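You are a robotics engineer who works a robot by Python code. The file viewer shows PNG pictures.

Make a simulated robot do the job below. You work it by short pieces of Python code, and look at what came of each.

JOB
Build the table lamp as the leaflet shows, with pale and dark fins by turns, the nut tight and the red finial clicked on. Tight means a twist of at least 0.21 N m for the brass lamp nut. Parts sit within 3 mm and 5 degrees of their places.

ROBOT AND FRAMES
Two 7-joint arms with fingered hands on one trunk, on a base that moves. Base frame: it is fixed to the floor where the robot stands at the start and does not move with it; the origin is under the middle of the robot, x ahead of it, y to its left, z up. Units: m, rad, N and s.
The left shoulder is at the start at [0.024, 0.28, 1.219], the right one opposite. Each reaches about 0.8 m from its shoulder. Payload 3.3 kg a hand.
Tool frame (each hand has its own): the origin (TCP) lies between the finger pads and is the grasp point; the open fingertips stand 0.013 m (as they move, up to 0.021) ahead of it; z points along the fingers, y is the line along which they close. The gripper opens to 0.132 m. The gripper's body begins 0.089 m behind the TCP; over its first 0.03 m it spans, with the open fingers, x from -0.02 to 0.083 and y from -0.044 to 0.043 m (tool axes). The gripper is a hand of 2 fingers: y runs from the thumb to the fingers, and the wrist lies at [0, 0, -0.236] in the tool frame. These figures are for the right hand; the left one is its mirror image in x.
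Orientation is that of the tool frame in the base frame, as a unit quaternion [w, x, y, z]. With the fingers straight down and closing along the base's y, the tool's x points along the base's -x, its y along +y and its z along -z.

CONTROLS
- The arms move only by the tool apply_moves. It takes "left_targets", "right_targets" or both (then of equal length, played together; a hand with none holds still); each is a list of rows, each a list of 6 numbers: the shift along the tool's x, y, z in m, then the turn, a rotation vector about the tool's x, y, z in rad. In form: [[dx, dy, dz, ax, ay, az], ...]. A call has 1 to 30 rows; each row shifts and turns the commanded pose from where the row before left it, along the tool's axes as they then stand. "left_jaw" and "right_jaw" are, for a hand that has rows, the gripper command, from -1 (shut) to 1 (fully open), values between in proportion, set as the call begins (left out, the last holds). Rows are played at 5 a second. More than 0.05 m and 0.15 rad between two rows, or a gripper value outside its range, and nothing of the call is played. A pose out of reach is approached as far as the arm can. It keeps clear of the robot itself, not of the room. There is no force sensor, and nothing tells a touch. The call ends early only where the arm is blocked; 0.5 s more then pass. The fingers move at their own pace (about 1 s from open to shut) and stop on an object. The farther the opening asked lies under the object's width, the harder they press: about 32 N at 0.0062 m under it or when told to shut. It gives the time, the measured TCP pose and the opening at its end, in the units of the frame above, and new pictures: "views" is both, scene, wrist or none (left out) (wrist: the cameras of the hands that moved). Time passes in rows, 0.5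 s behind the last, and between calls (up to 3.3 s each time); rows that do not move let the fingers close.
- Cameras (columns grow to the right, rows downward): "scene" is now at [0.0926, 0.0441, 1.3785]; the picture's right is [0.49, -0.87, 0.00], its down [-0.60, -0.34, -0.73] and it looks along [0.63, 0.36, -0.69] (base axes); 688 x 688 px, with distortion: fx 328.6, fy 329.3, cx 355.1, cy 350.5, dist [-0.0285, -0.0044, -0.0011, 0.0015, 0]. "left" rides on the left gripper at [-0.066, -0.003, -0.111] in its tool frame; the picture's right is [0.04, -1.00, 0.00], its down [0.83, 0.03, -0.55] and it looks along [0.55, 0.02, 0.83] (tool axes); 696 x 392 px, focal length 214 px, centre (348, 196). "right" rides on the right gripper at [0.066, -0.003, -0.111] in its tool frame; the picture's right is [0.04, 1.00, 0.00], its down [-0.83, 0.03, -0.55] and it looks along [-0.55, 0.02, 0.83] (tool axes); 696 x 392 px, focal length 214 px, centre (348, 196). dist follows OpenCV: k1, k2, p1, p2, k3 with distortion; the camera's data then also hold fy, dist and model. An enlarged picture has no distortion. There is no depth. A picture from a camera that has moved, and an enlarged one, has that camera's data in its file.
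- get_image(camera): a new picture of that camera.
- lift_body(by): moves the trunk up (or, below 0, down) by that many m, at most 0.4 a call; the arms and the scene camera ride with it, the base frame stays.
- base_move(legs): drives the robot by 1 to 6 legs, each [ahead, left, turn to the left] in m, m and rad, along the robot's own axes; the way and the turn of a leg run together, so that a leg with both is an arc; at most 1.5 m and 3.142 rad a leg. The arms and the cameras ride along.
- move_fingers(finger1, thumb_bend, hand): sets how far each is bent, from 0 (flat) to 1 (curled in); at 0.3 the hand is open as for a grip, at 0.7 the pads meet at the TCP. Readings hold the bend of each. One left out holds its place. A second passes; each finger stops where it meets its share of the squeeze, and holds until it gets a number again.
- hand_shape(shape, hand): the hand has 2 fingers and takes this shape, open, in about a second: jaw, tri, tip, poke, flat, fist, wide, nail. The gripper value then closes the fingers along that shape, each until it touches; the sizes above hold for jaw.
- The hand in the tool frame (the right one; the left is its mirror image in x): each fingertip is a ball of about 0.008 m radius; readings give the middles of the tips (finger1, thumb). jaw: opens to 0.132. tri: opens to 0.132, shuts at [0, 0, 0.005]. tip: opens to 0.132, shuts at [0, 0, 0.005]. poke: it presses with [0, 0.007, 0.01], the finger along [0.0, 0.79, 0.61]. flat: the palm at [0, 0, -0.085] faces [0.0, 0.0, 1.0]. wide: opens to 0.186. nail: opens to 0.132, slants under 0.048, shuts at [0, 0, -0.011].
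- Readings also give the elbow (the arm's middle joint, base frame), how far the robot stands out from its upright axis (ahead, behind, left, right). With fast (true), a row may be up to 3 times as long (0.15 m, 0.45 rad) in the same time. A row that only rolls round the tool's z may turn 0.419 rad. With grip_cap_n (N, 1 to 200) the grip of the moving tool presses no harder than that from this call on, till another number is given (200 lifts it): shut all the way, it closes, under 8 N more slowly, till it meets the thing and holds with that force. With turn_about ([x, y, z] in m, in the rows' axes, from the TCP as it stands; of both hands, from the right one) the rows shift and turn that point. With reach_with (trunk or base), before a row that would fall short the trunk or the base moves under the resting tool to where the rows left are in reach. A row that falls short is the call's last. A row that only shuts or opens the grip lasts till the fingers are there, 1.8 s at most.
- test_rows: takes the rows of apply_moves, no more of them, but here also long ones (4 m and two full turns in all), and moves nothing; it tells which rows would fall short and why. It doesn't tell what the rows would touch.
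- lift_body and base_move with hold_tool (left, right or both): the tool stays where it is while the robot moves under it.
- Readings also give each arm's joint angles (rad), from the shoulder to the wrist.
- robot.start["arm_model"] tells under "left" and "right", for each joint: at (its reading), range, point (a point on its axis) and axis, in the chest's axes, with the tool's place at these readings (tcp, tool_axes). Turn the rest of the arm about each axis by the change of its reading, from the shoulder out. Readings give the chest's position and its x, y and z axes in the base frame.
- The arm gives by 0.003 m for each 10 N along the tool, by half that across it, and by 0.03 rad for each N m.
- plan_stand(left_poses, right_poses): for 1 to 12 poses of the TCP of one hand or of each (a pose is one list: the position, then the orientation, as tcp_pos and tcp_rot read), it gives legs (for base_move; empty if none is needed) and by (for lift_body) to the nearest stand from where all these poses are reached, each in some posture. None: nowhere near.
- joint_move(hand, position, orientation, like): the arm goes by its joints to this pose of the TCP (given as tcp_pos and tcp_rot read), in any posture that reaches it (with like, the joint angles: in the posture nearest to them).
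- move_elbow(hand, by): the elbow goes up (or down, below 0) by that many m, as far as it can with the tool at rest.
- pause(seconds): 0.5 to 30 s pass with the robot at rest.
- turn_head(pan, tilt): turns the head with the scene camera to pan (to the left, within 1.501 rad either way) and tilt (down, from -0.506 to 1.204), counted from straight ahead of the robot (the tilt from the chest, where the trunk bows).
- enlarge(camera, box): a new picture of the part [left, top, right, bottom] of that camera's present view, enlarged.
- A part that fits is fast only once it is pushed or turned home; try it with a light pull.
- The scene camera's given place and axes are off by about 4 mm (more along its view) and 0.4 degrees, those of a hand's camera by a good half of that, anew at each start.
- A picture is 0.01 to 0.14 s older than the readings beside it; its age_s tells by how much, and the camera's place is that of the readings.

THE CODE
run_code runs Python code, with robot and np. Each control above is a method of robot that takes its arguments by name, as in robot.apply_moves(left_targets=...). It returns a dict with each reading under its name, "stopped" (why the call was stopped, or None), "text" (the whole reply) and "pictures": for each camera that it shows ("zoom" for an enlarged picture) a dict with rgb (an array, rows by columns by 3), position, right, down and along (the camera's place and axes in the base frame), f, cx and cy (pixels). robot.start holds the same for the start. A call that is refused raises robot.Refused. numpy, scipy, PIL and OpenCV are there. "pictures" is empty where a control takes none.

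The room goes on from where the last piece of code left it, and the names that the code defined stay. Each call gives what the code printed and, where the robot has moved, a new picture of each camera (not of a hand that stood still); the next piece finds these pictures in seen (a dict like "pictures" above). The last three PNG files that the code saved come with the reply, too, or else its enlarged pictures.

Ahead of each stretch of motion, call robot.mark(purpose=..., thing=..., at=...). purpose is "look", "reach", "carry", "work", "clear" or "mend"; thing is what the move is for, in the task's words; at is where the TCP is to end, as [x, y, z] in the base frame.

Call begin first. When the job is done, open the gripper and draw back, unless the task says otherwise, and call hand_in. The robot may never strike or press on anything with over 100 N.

Request:
begin()

```text
The code runs in /workdir/runs/start0.
time_s: 0.0
left_tcp_pos: [0.3142, 0.4412, 1.1362]
left_tcp_rot: [0.0, 0.001, 1.0, 0.0]
left_gripper_width: 0.1318
left_shape: jaw
left_bend: [0.3, 0.3]
left_fingertips: [[0.0004, 0.0733, 0.005], [-0.0003, -0.0746, 0.0048]]
left_joint angles: [-0.127, 2.513, 0.208, 1.869, -1.164, 0.857, -2.475]
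left_elbow: [0.0854, 0.4465, 1.4503]
right_tcp_pos: [0.284, 0.0236, 1.1449]
right_tcp_rot: [0.0, 0.0, 1.0, -0.001]
right_gripper_width: 0.1318
right_shape: jaw
right_bend: [0.3, 0.3]
right_fingertips: [[-0.0002, 0.0741, 0.0055], [0.0003, -0.0745, 0.0052]]
right_joint angles: [2.634, -0.22, -1.89, 1.531, -0.944, 1.026, 1.927]
right_elbow: [0.1713, -0.1912, 1.4541]
trunk travel left (down, up): [-0.5, 0.261]
robot x, y, heading: [-0.0023, 0.0007, -0.001]
stands out: [0.405, 0.28, 0.523, 0.34]
chest position: [0.0071, 0.0022, 1.2174]
chest axes: [[0.9998, 0.0, -0.0223], [0.0, 1.0, -0.0021], [0.0223, 0.0021, 0.9997]]
head pan, tilt: [0.517, 0.754]
at 0 s; pictures: scene, right, left
```

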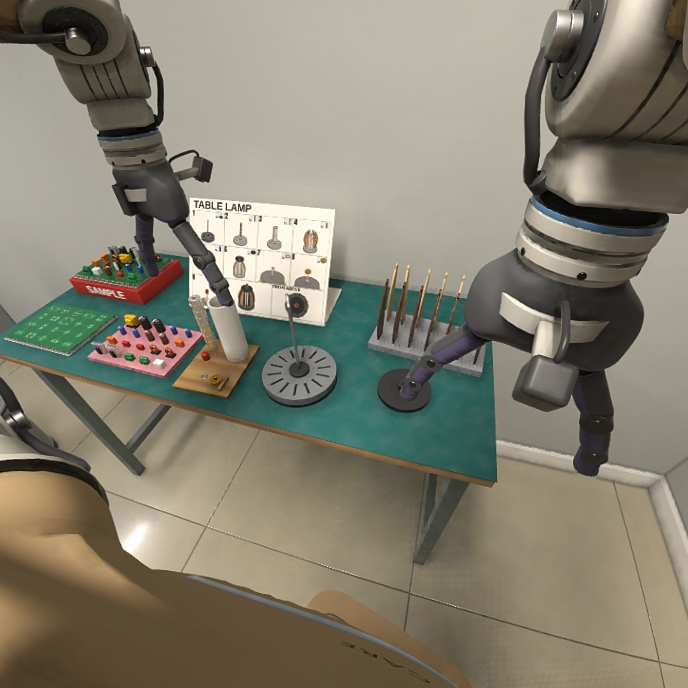

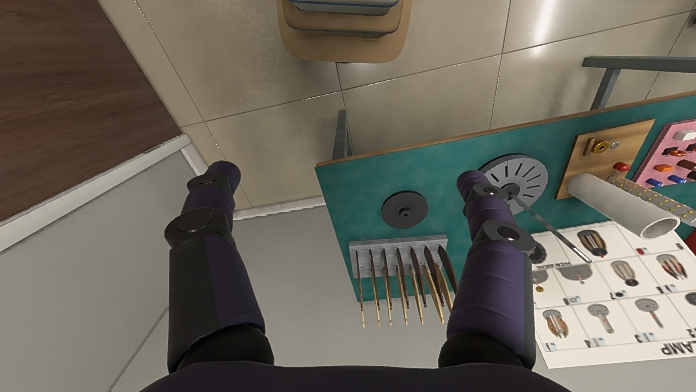

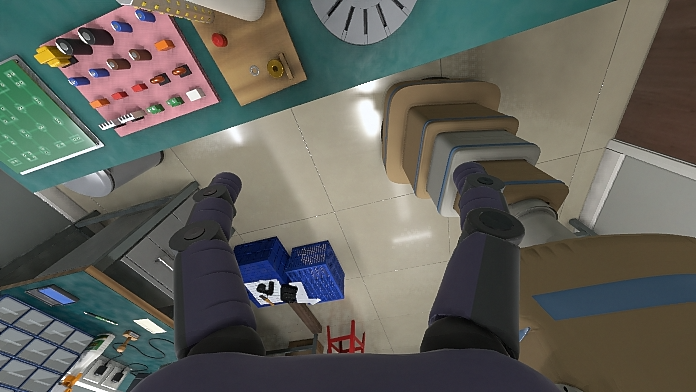

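```python
from PIL import Image
import numpy as np, cv2
def save(a,n): Image.fromarray(a).save(n)
r=robot.enlarge(camera="scene", box=[180,185,345,335]); z1=r['pictures']['zoom']; save(z1['rgb'],'z1.png')
r=robot.enlarge(camera="scene", box=[165,280,345,420]); z2=r['pictures']['zoom']; save(z2['rgb'],'z2.png')
r=robot.enlarge(camera="scene", box=[350,250,510,420]); z3=r['pictures']['zoom']; save(z3['rgb'],'z3.png')
print(r['text'])
print({k:(v if k!='rgb' else v.shape) for k,v in z1.items()})
print(robot.start.keys())
print(robot.start['arm_model'])
```

```text
4.03 times; it has an f, cx and cy of its own
{'position': array([0.0926, 0.0441, 1.3785]), 'right': array([ 4.934e-01, -8.698e-01,  5.000e-04]), 'down': array([-0.5969, -0.339 , -0.7272]), 'along': array([ 0.6327,  0.3584, -0.6865]), 'f': 1342.1, 'cx': 729.2, 'cy': 718.3, 'age_s': 0.027, 'rgb': (688, 688, 3)}
dict_keys(['stopped', 'text', 'time_s', 'left_tcp_pos', 'left_tcp_rot', 'left_gripper_width', 'left_shape', 'left_bend', 'left_fingertips', 'left_joint angles', 'left_elbow', 'right_tcp_pos', 'right_tcp_rot', 'right_gripper_width', 'right_shape', 'right_bend', 'right_fingertips', 'right_joint angles', 'right_elbow', 'trunk travel left (down, up)', 'robot x, y, heading', 'stands out', 'chest position', 'chest axes', 'head pan, tilt', 'pictures', 'arm_model'])
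{'left': {'at': [-0.12689, 2.51258, 0.20804, 1.87012, -1.16379, 0.85713, -2.47558], 'range': [[-1.15192, 2.96706], [-0.40143, 2.56563], [-2.56563, 2.56563], [0.03491, 2.51327], [-1.46608, 1.46608], [-2.00713, 2.00713], [-3.00197, 3.00197]], 'point': [[0.0168, 0.2117, 0.0013], [0.0168, 0.2777, 0.0015], [0.0255, 0.329, 0.0717], [0.0739, 0.4438, 0.2354], [0.2655, 0.3925, 0.21], [0.2998, 0.4347, 0.1647], [0.3011, 0.4349, 0.1097]], 'axis': [[0.0, -1.0, -0.0021], [0.9923, 0.0003, -0.124], [-0.1003, -0.5867, -0.8036], [0.1335, 0.7924, -0.5952], [-0.3865, -0.5114, -0.7675], [-0.7852, 0.6191, -0.0171], [-0.0245, -0.0036, 0.9997]], 'slides': [False, False, False, False, False, False, False], 'tcp': [0.3056, 0.4355, -0.0716], 'tool_axes': [[-0.9997, 0.0014, -0.0245], [0.0014, 1.0, 0.0036], [0.0245, 0.0036, -0.9997]]}, 'right': {'at': [2.63423, -0.21991, -1.89037, 1.53135, -0.94457, 1.02556, 1.92719], 'range': [[-1.15192, 2.96706], [-0.40143, 2.56563], [-2.56563, 2.56563], [0.03491, 2.51327], [-1.46608, 1.46608], [-2.00713, 2.00713], [-3.00197, 3.00197]], 'point': [[0.0168, -0.2167, 0.0005], [0.0168, -0.2827, 0.0003], [0.058, -0.2638, 0.075], [0.1592, -0.1935, 0.2398], [0.2106, -0.0032, 0.2055], [0.2682, 0.018, 0.1702], [0.2696, 0.0181, 0.1152]], 'axis': [[0.0, -1.0, -0.0021], [0.8753, 0.001, -0.4836], [0.472, 0.2164, 0.8546], [-0.8641, 0.3058, 0.3998], [0.4647, 0.1797, 0.867], [-0.3498, 0.9368, -0.0067], [0.0245, 0.002, -0.9997]], 'slides': [False, False, False, False, False, False, False], 'tcp': [0.274, 0.0185, -0.0661], 'tool_axes': [[-0.9997, -0.001, -0.0245], [-0.001, 1.0, 0.002], [0.0245, 0.002, -0.9997]]}}
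at 0 s; pictures: z1.png, z2.png, z3.png
```

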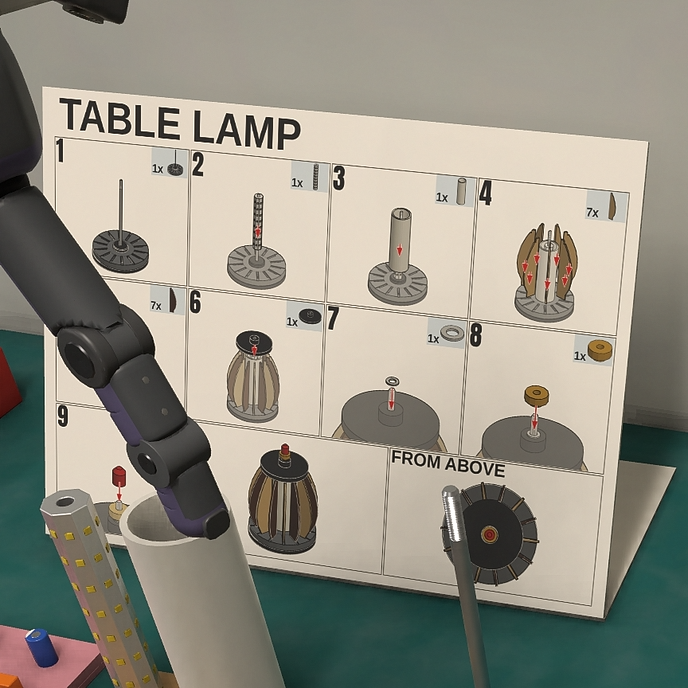

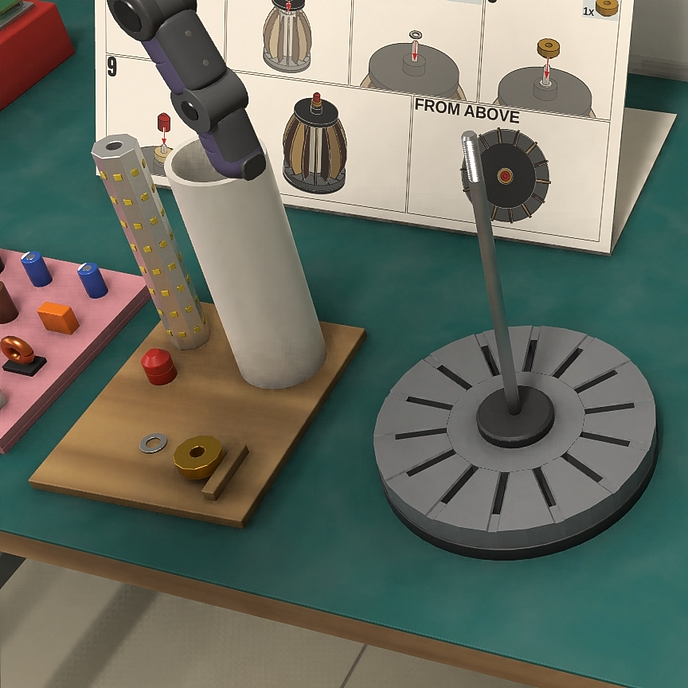

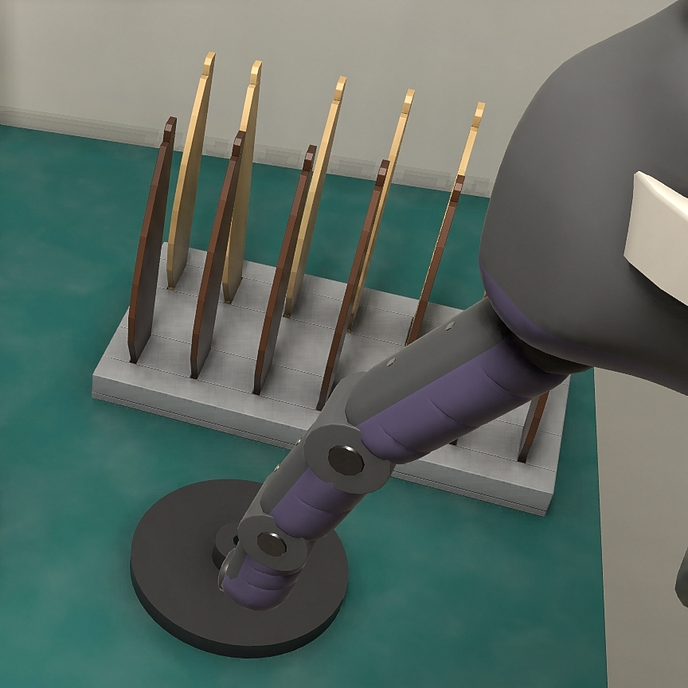

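```python
r=robot.enlarge(camera="scene", box=[192,205,262,275]); save(r['pictures']['zoom']['rgb'],'z1.png')
r=robot.enlarge(camera="scene", box=[262,210,337,285]); save(r['pictures']['zoom']['rgb'],'z2.png')
r=robot.enlarge(camera="scene", box=[220,245,330,330]); save(r['pictures']['zoom']['rgb'],'z3.png')
```

```text
at 0 s; pictures: z1.png, z2.png, z3.png
```

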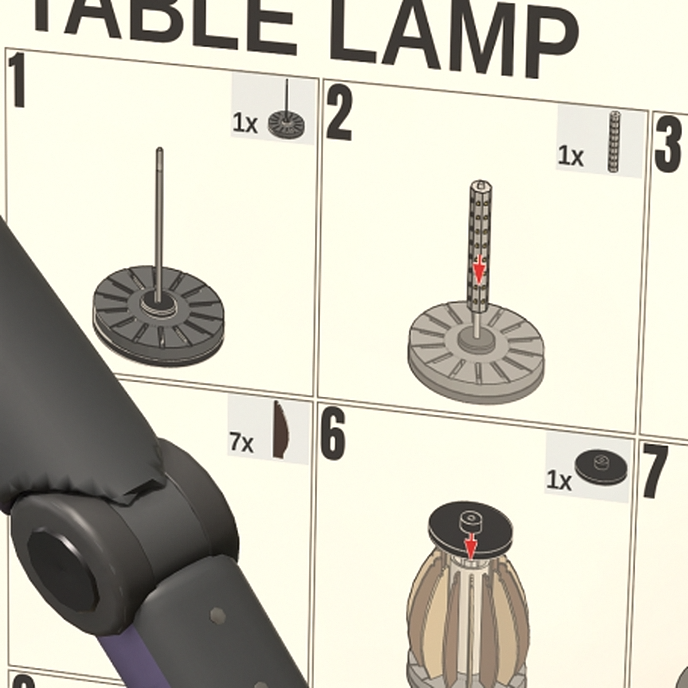

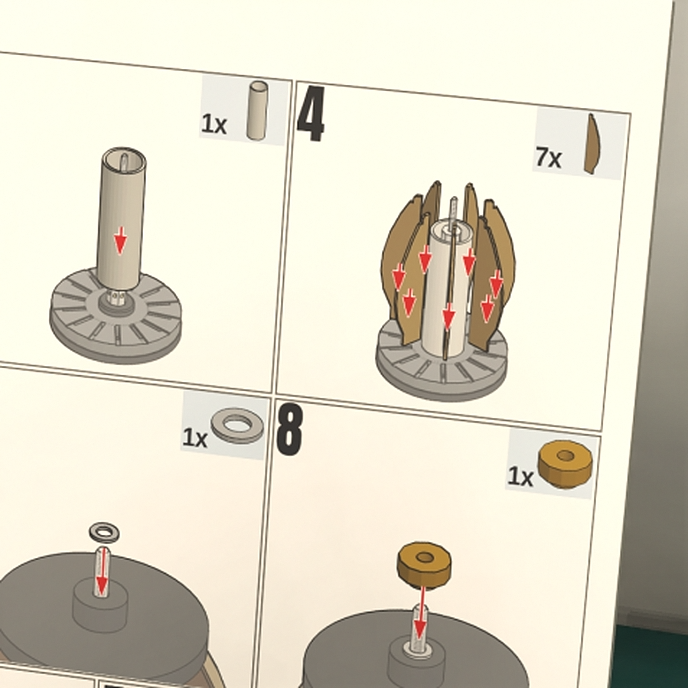

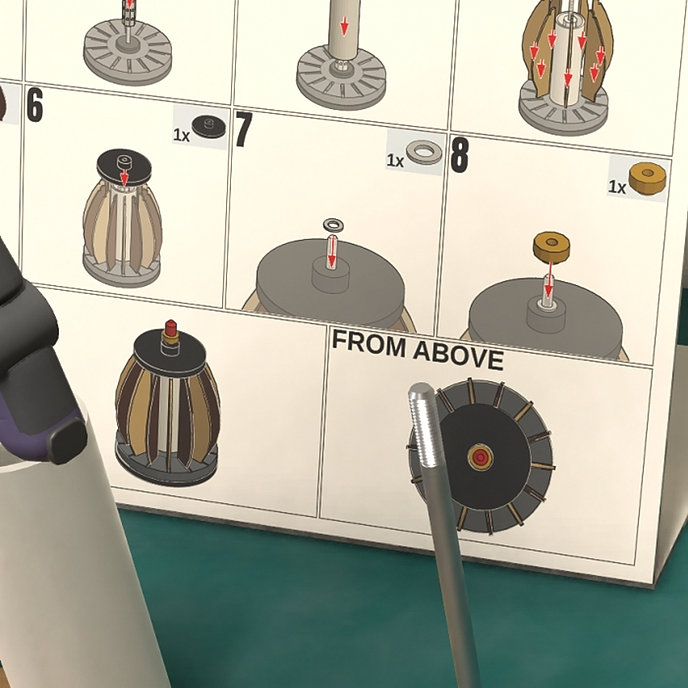

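```python
r=robot.enlarge(camera="right", box=[330,170,490,340]); zr1=r['pictures']['zoom']; save(zr1['rgb'],'z1.png')
r=robot.enlarge(camera="right", box=[470,100,696,380]); zr2=r['pictures']['zoom']; save(zr2['rgb'],'z2.png')
r=robot.enlarge(camera="left", box=[160,0,420,130]); zl1=r['pictures']['zoom']; save(zl1['rgb'],'z3.png')
```

```text
at 0 s; pictures: z1.png, z2.png, z3.png
```

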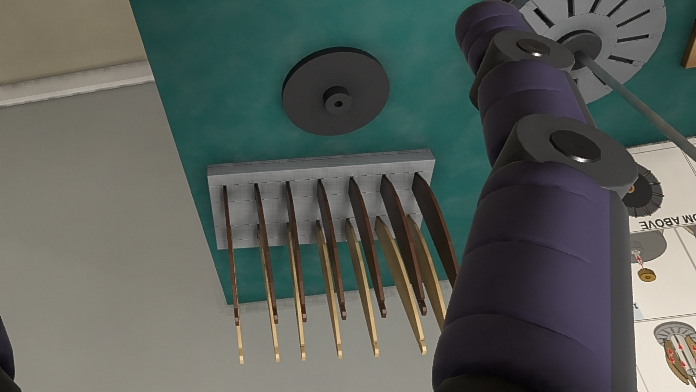

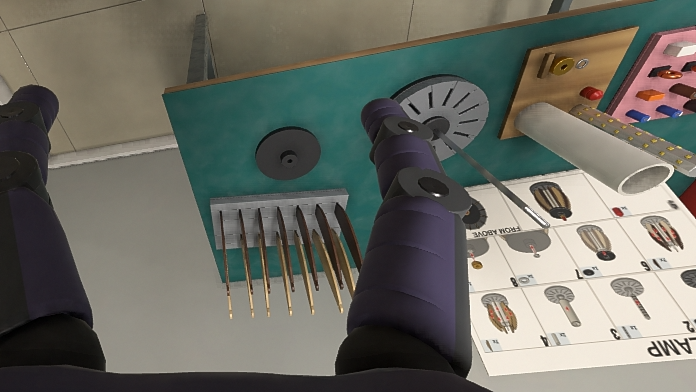

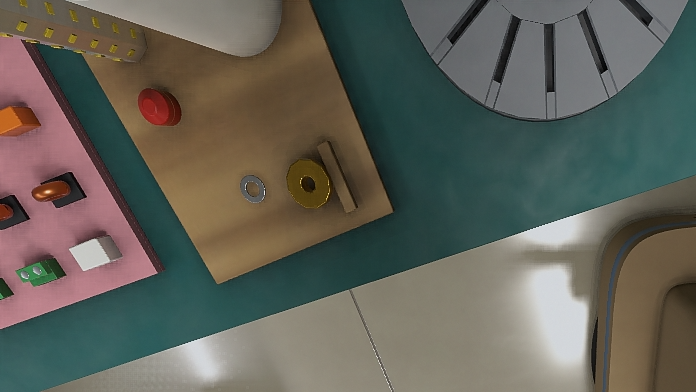

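```python
from scipy.spatial.transform import Rotation as Rot
from scipy.optimize import least_squares
np.set_printoptions(precision=4,suppress=True,linewidth=160)
def camR(c):
    R=np.stack([c['right'],c['down'],c['along']],1).astype(float)
    U,_,Vt=np.linalg.svd(R); return U@Vt
def ray(c,u,v):
    fy=c.get('fy',c['f'])
    if c.get('dist') is not None and np.any(np.array(c['dist'])!=0):
        K=np.array([[c['f'],0,c['cx']],[0,fy,c['cy']],[0,0,1.]])
        p=cv2.undistortPoints(np.array([[[u,v]]],float),K,np.array(c['dist'],float))[0,0]
        d=np.array([p[0],p[1],1.])
    else: d=np.array([(u-c['cx'])/c['f'],(v-c['cy'])/fy,1.])
    d=camR(c)@d
    return np.array(c['position'],float),d/np.linalg.norm(d)
def proj(c,P):
    P=np.atleast_2d(P).astype(float); q=(P-np.array(c['position']))@camR(c)
    x=q[:,0]/q[:,2]; y=q[:,1]/q[:,2]; fy=c.get('fy',c['f'])
    if c.get('dist') is not None:
        k1,k2,p1,p2,k3=c['dist']; r2=x*x+y*y; k=1+k1*r2+k2*r2*r2+k3*r2**3
        x,y=x*k+2*p1*x*y+p2*(r2+2*x*x), y*k+p1*(r2+2*y*y)+2*p2*x*y
    return np.stack([c['f']*x+c['cx'],fy*y+c['cy']],1)
def onz(c,u,v,z):
    o,d=ray(c,u,v); return o+d*(z-o[2])/d[2]
def tri(obs):
    A=np.zeros((3,3));b=np.zeros(3);rs=[]
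    for c,u,v in obs:
        o,d=ray(c,u,v); M=np.eye(3)-np.outer(d,d); A+=M;b+=M@o; rs.append((o,M))
    P=np.linalg.solve(A,b); return P,[round(float(np.linalg.norm(M@(P-o))),4) for o,M in rs]
def zoom(cam,box,name=None):
    z=robot.enlarge(camera=cam,box=[int(round(b)) for b in box])['pictures']['zoom']
    if name: save(z['rgb'],name)
    return z
S0=robot.start['pictures']
print({k:{kk:vv for kk,vv in v.items() if kk!='rgb'} for k,v in S0.items()})
zs=zoom('scene',[170,325,265,420],'z1.png')
zl=zoom('left',[190,10,330,110],'z2.png')
zr=zoom('right',[540,110,670,200],'z3.png')
for z in (zs,zl,zr): print(z['f'],z['cx'],z['cy'])
```

```text
{'scene': {'position': array([0.0926, 0.0441, 1.3785]), 'right': array([ 0.4934, -0.8698,  0.0005]), 'down': array([-0.5969, -0.339 , -0.7272]), 'along': array([ 0.6327,  0.3584, -0.6865]), 'f': 328.6, 'cx': 355.1, 'cy': 350.5, 'fy': 329.3, 'dist': array([-0.0285, -0.0044, -0.0011,  0.0015,  0.    ]), 'model': 'radial', 'age_s': 0.027}, 'right': {'position': array([0.2173, 0.0203, 1.2559]), 'right': array([-0.0419,  0.9991, -0.002 ]), 'down': array([0.8321, 0.036 , 0.5534]), 'along': array([ 0.553 ,  0.0215, -0.8329]), 'f': 213.7, 'cx': 348.0, 'cy': 196.0, 'age_s': 0.034}, 'left': {'position': array([0.3809, 0.4382, 1.248 ]), 'right': array([-0.0427, -0.9991,  0.0007]), 'down': array([-0.8329,  0.036 ,  0.5523]), 'along': array([-0.5518,  0.023 , -0.8336]), 'f': 213.7, 'cx': 348.0, 'cy': 196.0, 'age_s': 0.041}}
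2321.3 1326.7 185.9
837.6 693.0 729.1
930.7 -771.4 374.6
at 0 s; pictures: z1.png, z2.png, z3.png
```

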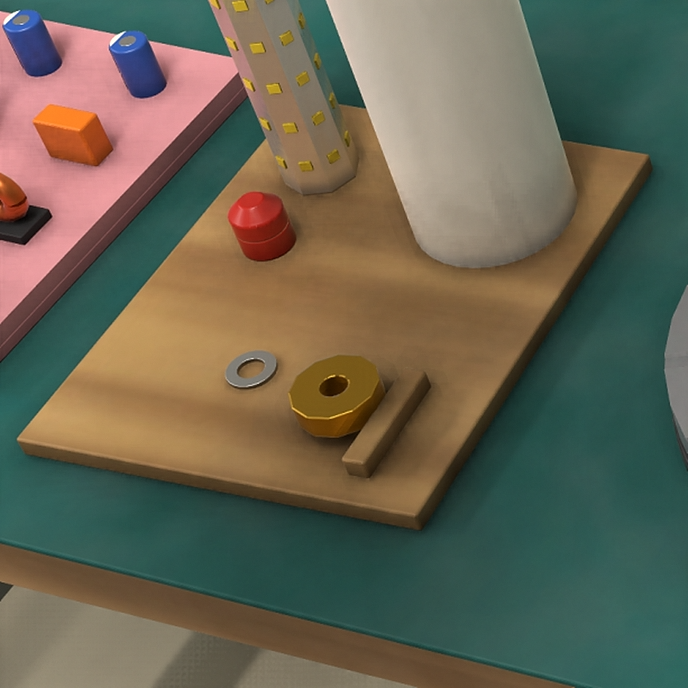

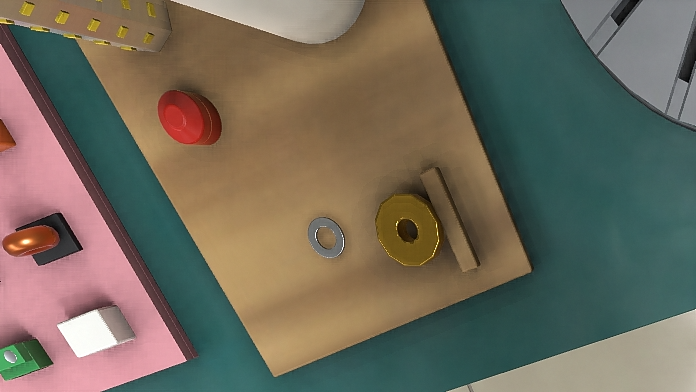

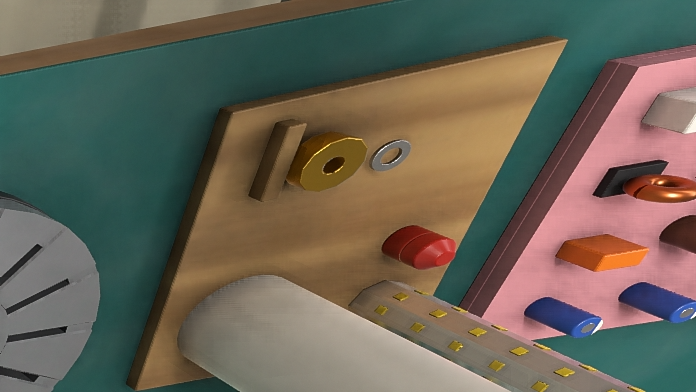

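```python
for n,o in dict(washer=[(zs,251,369),(zl,326,237),(zr,391,155)],nut=[(zs,334,385),(zl,407,230),(zr,334,165)],c1=[(zs,18,440),(zl,275,376),(zr,567,39)],c2=[(zs,418,517),(zl,531,271),(zr,232,111)],fin=[(zs,254,200),(zl,172,113),(zr,450,250)]).items():
    print(n,tri(o))
zs2=zoom('scene',[250,285,375,410],'z1.png')
zr2=zoom('right',[470,140,696,275],'z2.png')
zs3=zoom('scene',[180,280,250,350],'z3.png')
```

```text
washer (array([0.3627, 0.6051, 0.809 ]), [0.0029, 0.0017, 0.0043])
nut (array([0.3645, 0.5637, 0.8223]), [0.0029, 0.0015, 0.0043])
c1 (array([0.3051, 0.6477, 0.8073]), [0.0028, 0.0016, 0.0043])
c2 (array([0.3454, 0.5144, 0.8066]), [0.0034, 0.0013, 0.0046])
fin (array([0.4075, 0.6481, 0.827 ]), [0.0045, 0.003, 0.0074])
at 0 s; pictures: z1.png, z2.png, z3.png
```

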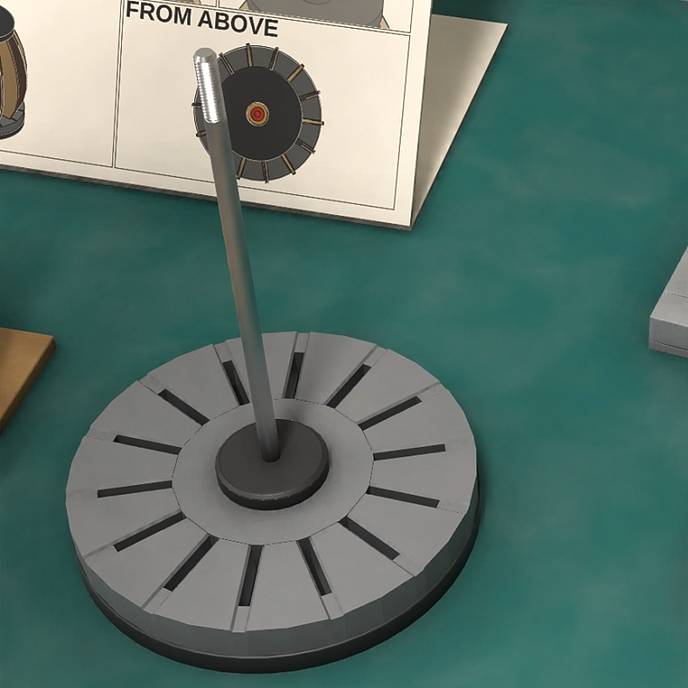

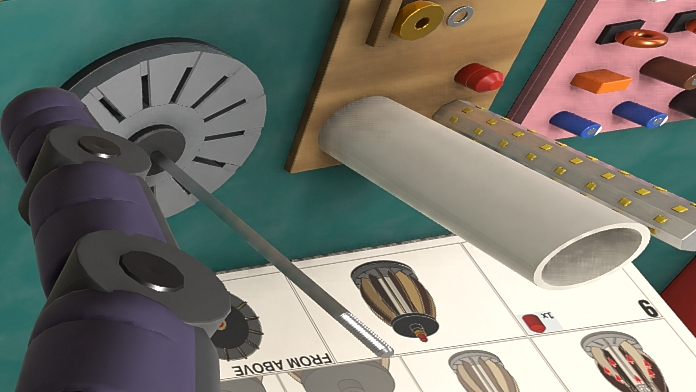

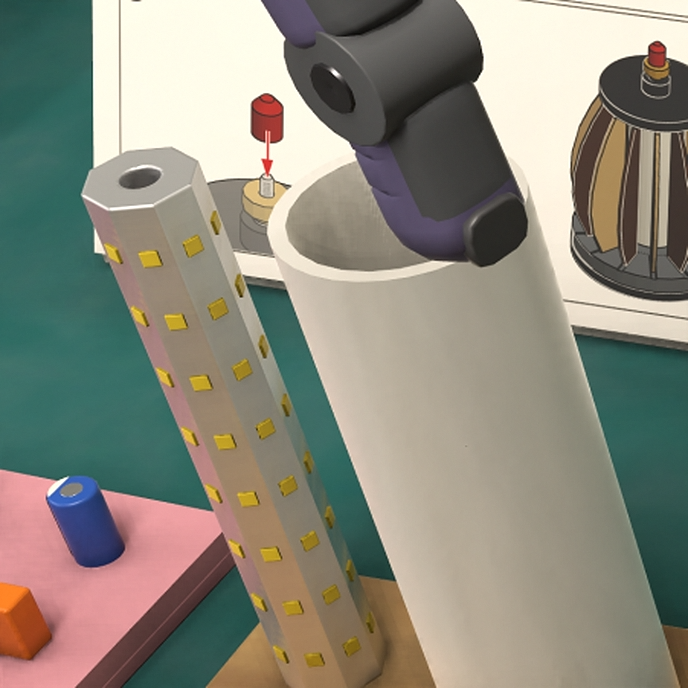

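```python
print('rodtop',tri([(zs2,204,52),(zr2,387,352)]))
print('rodbase',tri([(zs2,270,455),(zr2,159,158)]))
print('tube top',tri([(zs3,397,212),(zr2,592,256)]))
for z in (0.97,0.98,0.99,1.0): print('led',z,onz(zs3,141,178,z), 'tube',onz(zs3,397,212,z))
print('led base',onz(zs,316,160,0.808),'tube base',onz(zs,494,208,0.808))
zs4=zoom('scene',[360,255,500,395],'z1.png')
zr4=zoom('right',[335,230,475,335],'z2.png')
zr5=zoom('right',[365,185,445,235],'z3.png')
```

```text
rodtop (array([0.4691, 0.4021, 1.0394]), [0.0032, 0.0032])
rodbase (array([0.467 , 0.3995, 0.8513]), [0.0011, 0.0011])
tube top (array([0.4503, 0.5774, 0.9761]), [0.0028, 0.0028])
led 0.97 [0.4404 0.6491 0.97  ] tube [0.4595 0.5884 0.97  ]
led 0.98 [0.4319 0.6343 0.98  ] tube [0.4505 0.5751 0.98  ]
led 0.99 [0.4234 0.6195 0.99  ] tube [0.4415 0.5618 0.99  ]
led 1.0 [0.4149 0.6047 1.    ] tube [0.4326 0.5484 1.    ]
led base [0.4495 0.667  0.808 ] tube base [0.4628 0.5929 0.808 ]
at 0 s; pictures: z1.png, z2.png, z3.png
```

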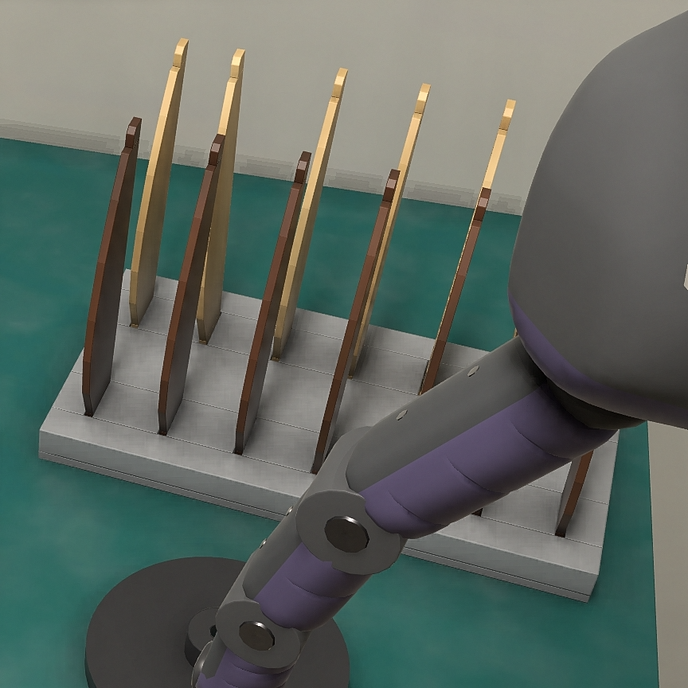

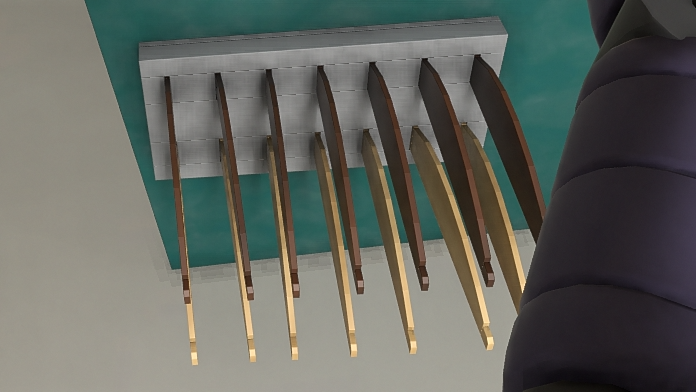

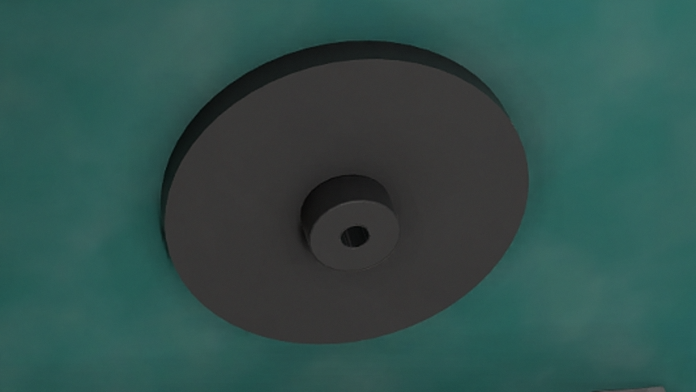

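```python
for n,o in dict(D2=[(zs4,217,138),(zr4,491,283)],D3=[(zs4,304,155),(zr4,425,287)],D4=[(zs4,394,173),(zr4,361,290)],D5=[(zs4,486,191),(zr4,296,295)],
 P2=[(zs4,239,52),(zr4,490,346)],P3=[(zs4,343,70),(zr4,413,350)],P4=[(zs4,426,86),(zr4,353,354)],P5=[(zs4,511,102),(zr4,295,357)],
 rackFL=[(zs4,40,430),(zr4,507,33)],rackFR=[(zs4,597,573),(zr4,139,60)],rackFLb=[(zs4,40,459),(zr4,500,17)],
 sD1=[(zs4,88,415),(zr4,476,56)],sD2=[(zs4,163,434),(zr4,424,59)],sD3=[(zs4,239,454),(zr4,372,62)],sD4=[(zs4,316,473),(zr4,320,66)],sD7=[(zs4,561,536),(zr4,167,76)],sP1=[(zs4,133,327),(zr4,464,123)],sP2=[(zs4,202,343),(zr4,415,126)],sP3=[(zs4,276,360),(zr4,366,129)]).items():
    print(n,tri(o))
print('cap hole',onz(zr5,354,236,0.83),onz(zr5,354,236,0.82),'disc',onz(zr5,346,201,0.81))
print('disc r',np.linalg.norm(onz(zr5,165,235,0.81)-onz(zr5,528,170,0.81)), 'boss',np.linalg.norm(onz(zr5,310,240,0.825)-onz(zr5,399,228,0.825)),'hole',np.linalg.norm(onz(zr5,340,238,0.825)-onz(zr5,369,234,0.825)))
# table edges
c=S0['scene']
for u,v in [(497,482),(0,356),(493,310),(250,425)]: print(onz(c,u,v,0.80))
print('leaflet', [onz(c,u,v,0.80) for u,v in [(325,326),(341,289),(190,307)]])
```

```text
D2 (array([0.7065, 0.2657, 0.9789]), [0.0023, 0.0023])
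D3 (array([0.7178, 0.227 , 0.9759]), [0.0021, 0.0021])
D4 (array([0.7237, 0.1864, 0.9758]), [0.0023, 0.0023])
D5 (array([0.7377, 0.147 , 0.9717]), [0.0017, 0.0017])
P2 (array([0.7881, 0.2892, 0.9774]), [0.0024, 0.0024])
P3 (array([0.8032, 0.2397, 0.9738]), [0.0025, 0.0025])
P4 (array([0.8144, 0.1999, 0.9713]), [0.0018, 0.0018])
P5 (array([0.8228, 0.1596, 0.9701]), [0.0016, 0.0016])
rackFL (array([0.6403, 0.3176, 0.8241]), [0.0034, 0.0034])
rackFR (array([0.721 , 0.0439, 0.7866]), [0.0032, 0.0032])
rackFLb (array([0.6279, 0.3106, 0.8185]), [0.0023, 0.0023])
sD1 (array([0.6728, 0.3059, 0.8158]), [0.0025, 0.0025])
sD2 (array([0.6717, 0.2626, 0.8222]), [0.0028, 0.0028])
sD3 (array([0.674 , 0.2218, 0.8248]), [0.0028, 0.0028])
sD4 (array([0.6855, 0.1842, 0.8198]), [0.0028, 0.0028])
sD7 (array([0.7135, 0.0659, 0.8095]), [0.0028, 0.0028])
sP1 (array([0.7528, 0.3181, 0.8152]), [0.0025, 0.0025])
sP2 (array([0.764 , 0.2805, 0.8107]), [0.0026, 0.0026])
sP3 (array([0.7637, 0.237 , 0.8159]), [0.0029, 0.0029])
cap hole [0.552  0.1805 0.83  ] [0.5599 0.1842 0.82  ] disc [0.553  0.1825 0.81  ]
disc r 0.12064270007262685 boss 0.0288537328814675 hole 0.00941082490157831
[ 0.4507 -0.0489  0.8   ]
[0.1425 1.1507 0.8   ]
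[0.9789 0.077  0.8   ]
[0.3219 0.4251 0.8   ]
leaflet [array([0.6706, 0.468 , 0.8   ]), array([0.8522, 0.5266, 0.8   ]), array([0.5453, 0.8727, 0.8   ])]
at 0 s; pictures: none, as the robot has not moved
```

```python
th=np.radians(14.4); N=np.array([np.cos(th),np.sin(th),0]); T=np.array([-np.sin(th),np.cos(th),0]); Z=np.array([0,0,1.])
def q2R(q): return Rot.from_quat([q[1],q[2],q[3],q[0]]).as_matrix()
def R2q(R):
    q=Rot.from_matrix(R).as_quat(); return [float(q[3]),float(q[0]),float(q[1]),float(q[2])]
def Rz(a): return Rot.from_rotvec([0,0,a]).as_matrix()
RD=np.diag([-1.,1,-1])
def down(yaw): return Rz(yaw)@RD
def pose(p,R): return [float(x) for x in p]+R2q(R)
P7=np.array([0.845,0.08,0.97]);P1=np.array([0.785,0.32,0.97]);D1=np.array([0.70,0.30,0.97]);L=np.array([0.467,0.40,0.99])
for name,rp in dict(fins=[pose(P7,down(th)),pose(P1,down(th))], all=[pose(P7,down(th)),pose(P1,down(th)),pose(L+0.055*T,down(th+1.57)),pose(L-0.055*N,down(th))],lamp=[pose(L+0.055*T,down(th+1.57)),pose(L-0.055*N,down(th))]).items():
    r=robot.plan_stand(right_poses=rp); print(name,r['text'])
r=robot.plan_stand(left_poses=[pose([0.447,0.662,0.95],down(th)),pose([0.467,0.40,1.2],down(th)),pose([0.363,0.605,0.81],down(th))]); print(r['text'])
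zoom('left',[370,60,696,330],'z1.png'); zoom('right',[240,0,460,100],'z2.png'); z=zoom('scene',[0,380,688,688],'z3.png')
```

```text
fins legs: [[0.15, 0.225, 0.0], [0.0, 0.0, 1.047]]
by: 0.0
all legs: [[0.15, 0.225, 0.0], [0.0, 0.0, 1.047]]
by: 0.0
lamp legs: [[0.15, 0.45, 0.0]]
by: 0.0
legs: [[0.075, 0.15, 0.0]]
by: 0.0
at 0 s; pictures: scene, z1.png, z2.png, z3.png
```

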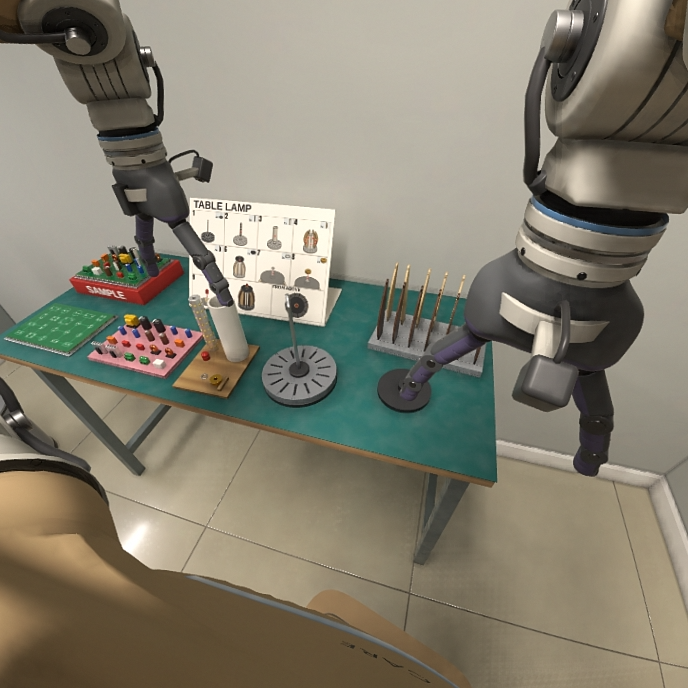

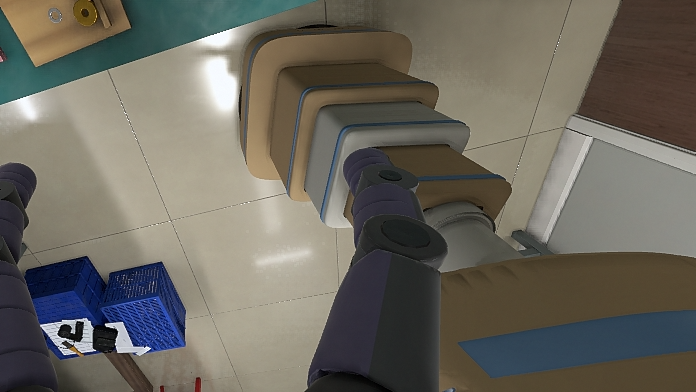

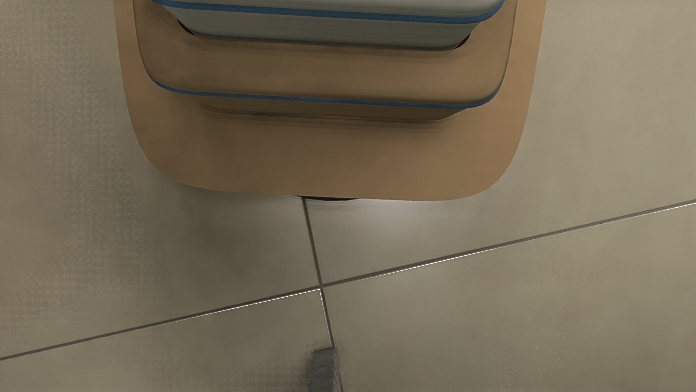

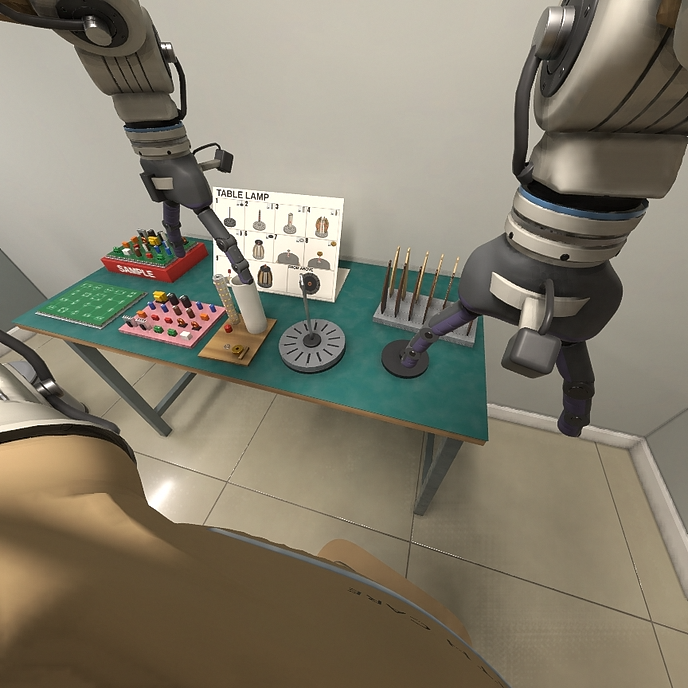

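```python
zc=zoom('left',[370,60,696,330])
def symm(c,a,b):
    def f(p): return np.r_[proj(c,[p[0],p[1],p[2]])[0]-a,proj(c,[p[0],-p[1],p[2]])[0]-b]
    s=least_squares(f,[0.15,0.15,0.5]); return s.x,s.fun
print('base',symm(zc,(250,36),(413,35)))
print('s1',symm(zc,(304,83),(438,84)))
print('s2',symm(zc,(339,124),(470,122)))
print('s3',symm(zc,(372,178),(513,179)))
AM=robot.start['arm_model']
def fk(h,q,full=False):
    m=AM[h]; R=np.eye(3); t=np.zeros(3); pts=[];axs=[]
    for i in range(7):
        a=np.array(m['axis'][i]);a=a/np.linalg.norm(a); p=np.array(m['point'][i])
        pts.append(R@p+t); axs.append(R@a)
        Ri=Rot.from_rotvec(a*(q[i]-m['at'][i])).as_matrix()
        t=t+R@(p-Ri@p); R=R@Ri
    M=np.array(m['tool_axes']).T
    U,_,Vt=np.linalg.svd(M); M=U@Vt
    if full: return R@np.array(m['tcp'])+t,R@M,np.array(pts),np.array(axs)
    return R@np.array(m['tcp'])+t,R@M
CA=np.array(robot.start['chest axes']).T; CP=np.array(robot.start['chest position'])
for h in ('left','right'):
    p,R,pts,axs=fk(h,AM[h]['at'],True); print(h,CA@p+CP,CA@R,CA@pts[3]+CP)
    p,R,pts,axs=fk(h,np.zeros(7),True); print(p,R);print(pts);print(axs)
```

```text
base (array([0.2474, 0.2544, 0.1494]), array([ 0.1611,  3.3877, -0.1592, -3.3474]))
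s1 (array([0.1727, 0.1638, 0.4508]), array([ 0.1515,  3.4512, -0.15  , -3.4176]))
s2 (array([0.1327, 0.1353, 0.6191]), array([ 0.0689,  1.6844, -0.0682, -1.6683]))
s3 (array([0.0834, 0.1239, 0.7664]), array([ 0.114 ,  3.1023, -0.1128, -3.0706]))
left [0.311  0.4375 1.1381] [[-1.      0.0014  0.0022]
 [ 0.0014  1.      0.0015]
 [-0.0022  0.0015 -0.9999]] [0.0862 0.4465 1.4501]
[ 0.0187  0.2792 -0.7947] [[-0.0001  1.      0.0025]
 [ 1.      0.0001  0.002 ]
 [ 0.002   0.0025 -1.    ]]
[[ 0.0168  0.2117  0.0013]
 [ 0.0168  0.2777  0.0015]
 [ 0.017   0.2778 -0.0859]
 [ 0.0459  0.2783 -0.2896]
 [ 0.018   0.2786 -0.4876]
 [ 0.0182  0.2788 -0.5584]
 [ 0.0183  0.2789 -0.6134]]
[[ 0.     -1.     -0.0021]
 [ 1.      0.      0.0026]
 [-0.0026 -0.0021  1.    ]
 [ 0.     -1.     -0.0021]
 [ 1.      0.      0.0026]
 [ 0.     -1.     -0.0021]
 [-0.0026 -0.002   1.    ]]
right [0.2796 0.0206 1.1452] [[-1.     -0.001   0.0022]
 [-0.001   1.     -0.0001]
 [-0.0022 -0.0001 -0.9999]] [ 0.1716 -0.1908  1.454 ]
[ 0.0188 -0.2809 -0.796 ] [[-0.      1.      0.0026]
 [ 1.      0.      0.0022]
 [ 0.0022  0.0026 -1.    ]]
[[ 0.0168 -0.2167  0.0005]
 [ 0.0168 -0.2827  0.0004]
 [ 0.017  -0.2825 -0.087 ]
 [ 0.0458 -0.282  -0.2907]
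 [ 0.018  -0.2817 -0.4888]
 [ 0.0182 -0.2815 -0.5596]
 [ 0.0183 -0.2813 -0.6147]]
[[ 0.     -1.     -0.0021]
 [-1.     -0.     -0.0026]
 [ 0.0025  0.0022 -1.    ]
 [ 0.     -1.     -0.0021]
 [-1.     -0.0001 -0.0026]
 [ 0.0001 -1.     -0.0022]
 [ 0.0026  0.0022 -1.    ]]
at 0 s; pictures: 028_zoom.png
```

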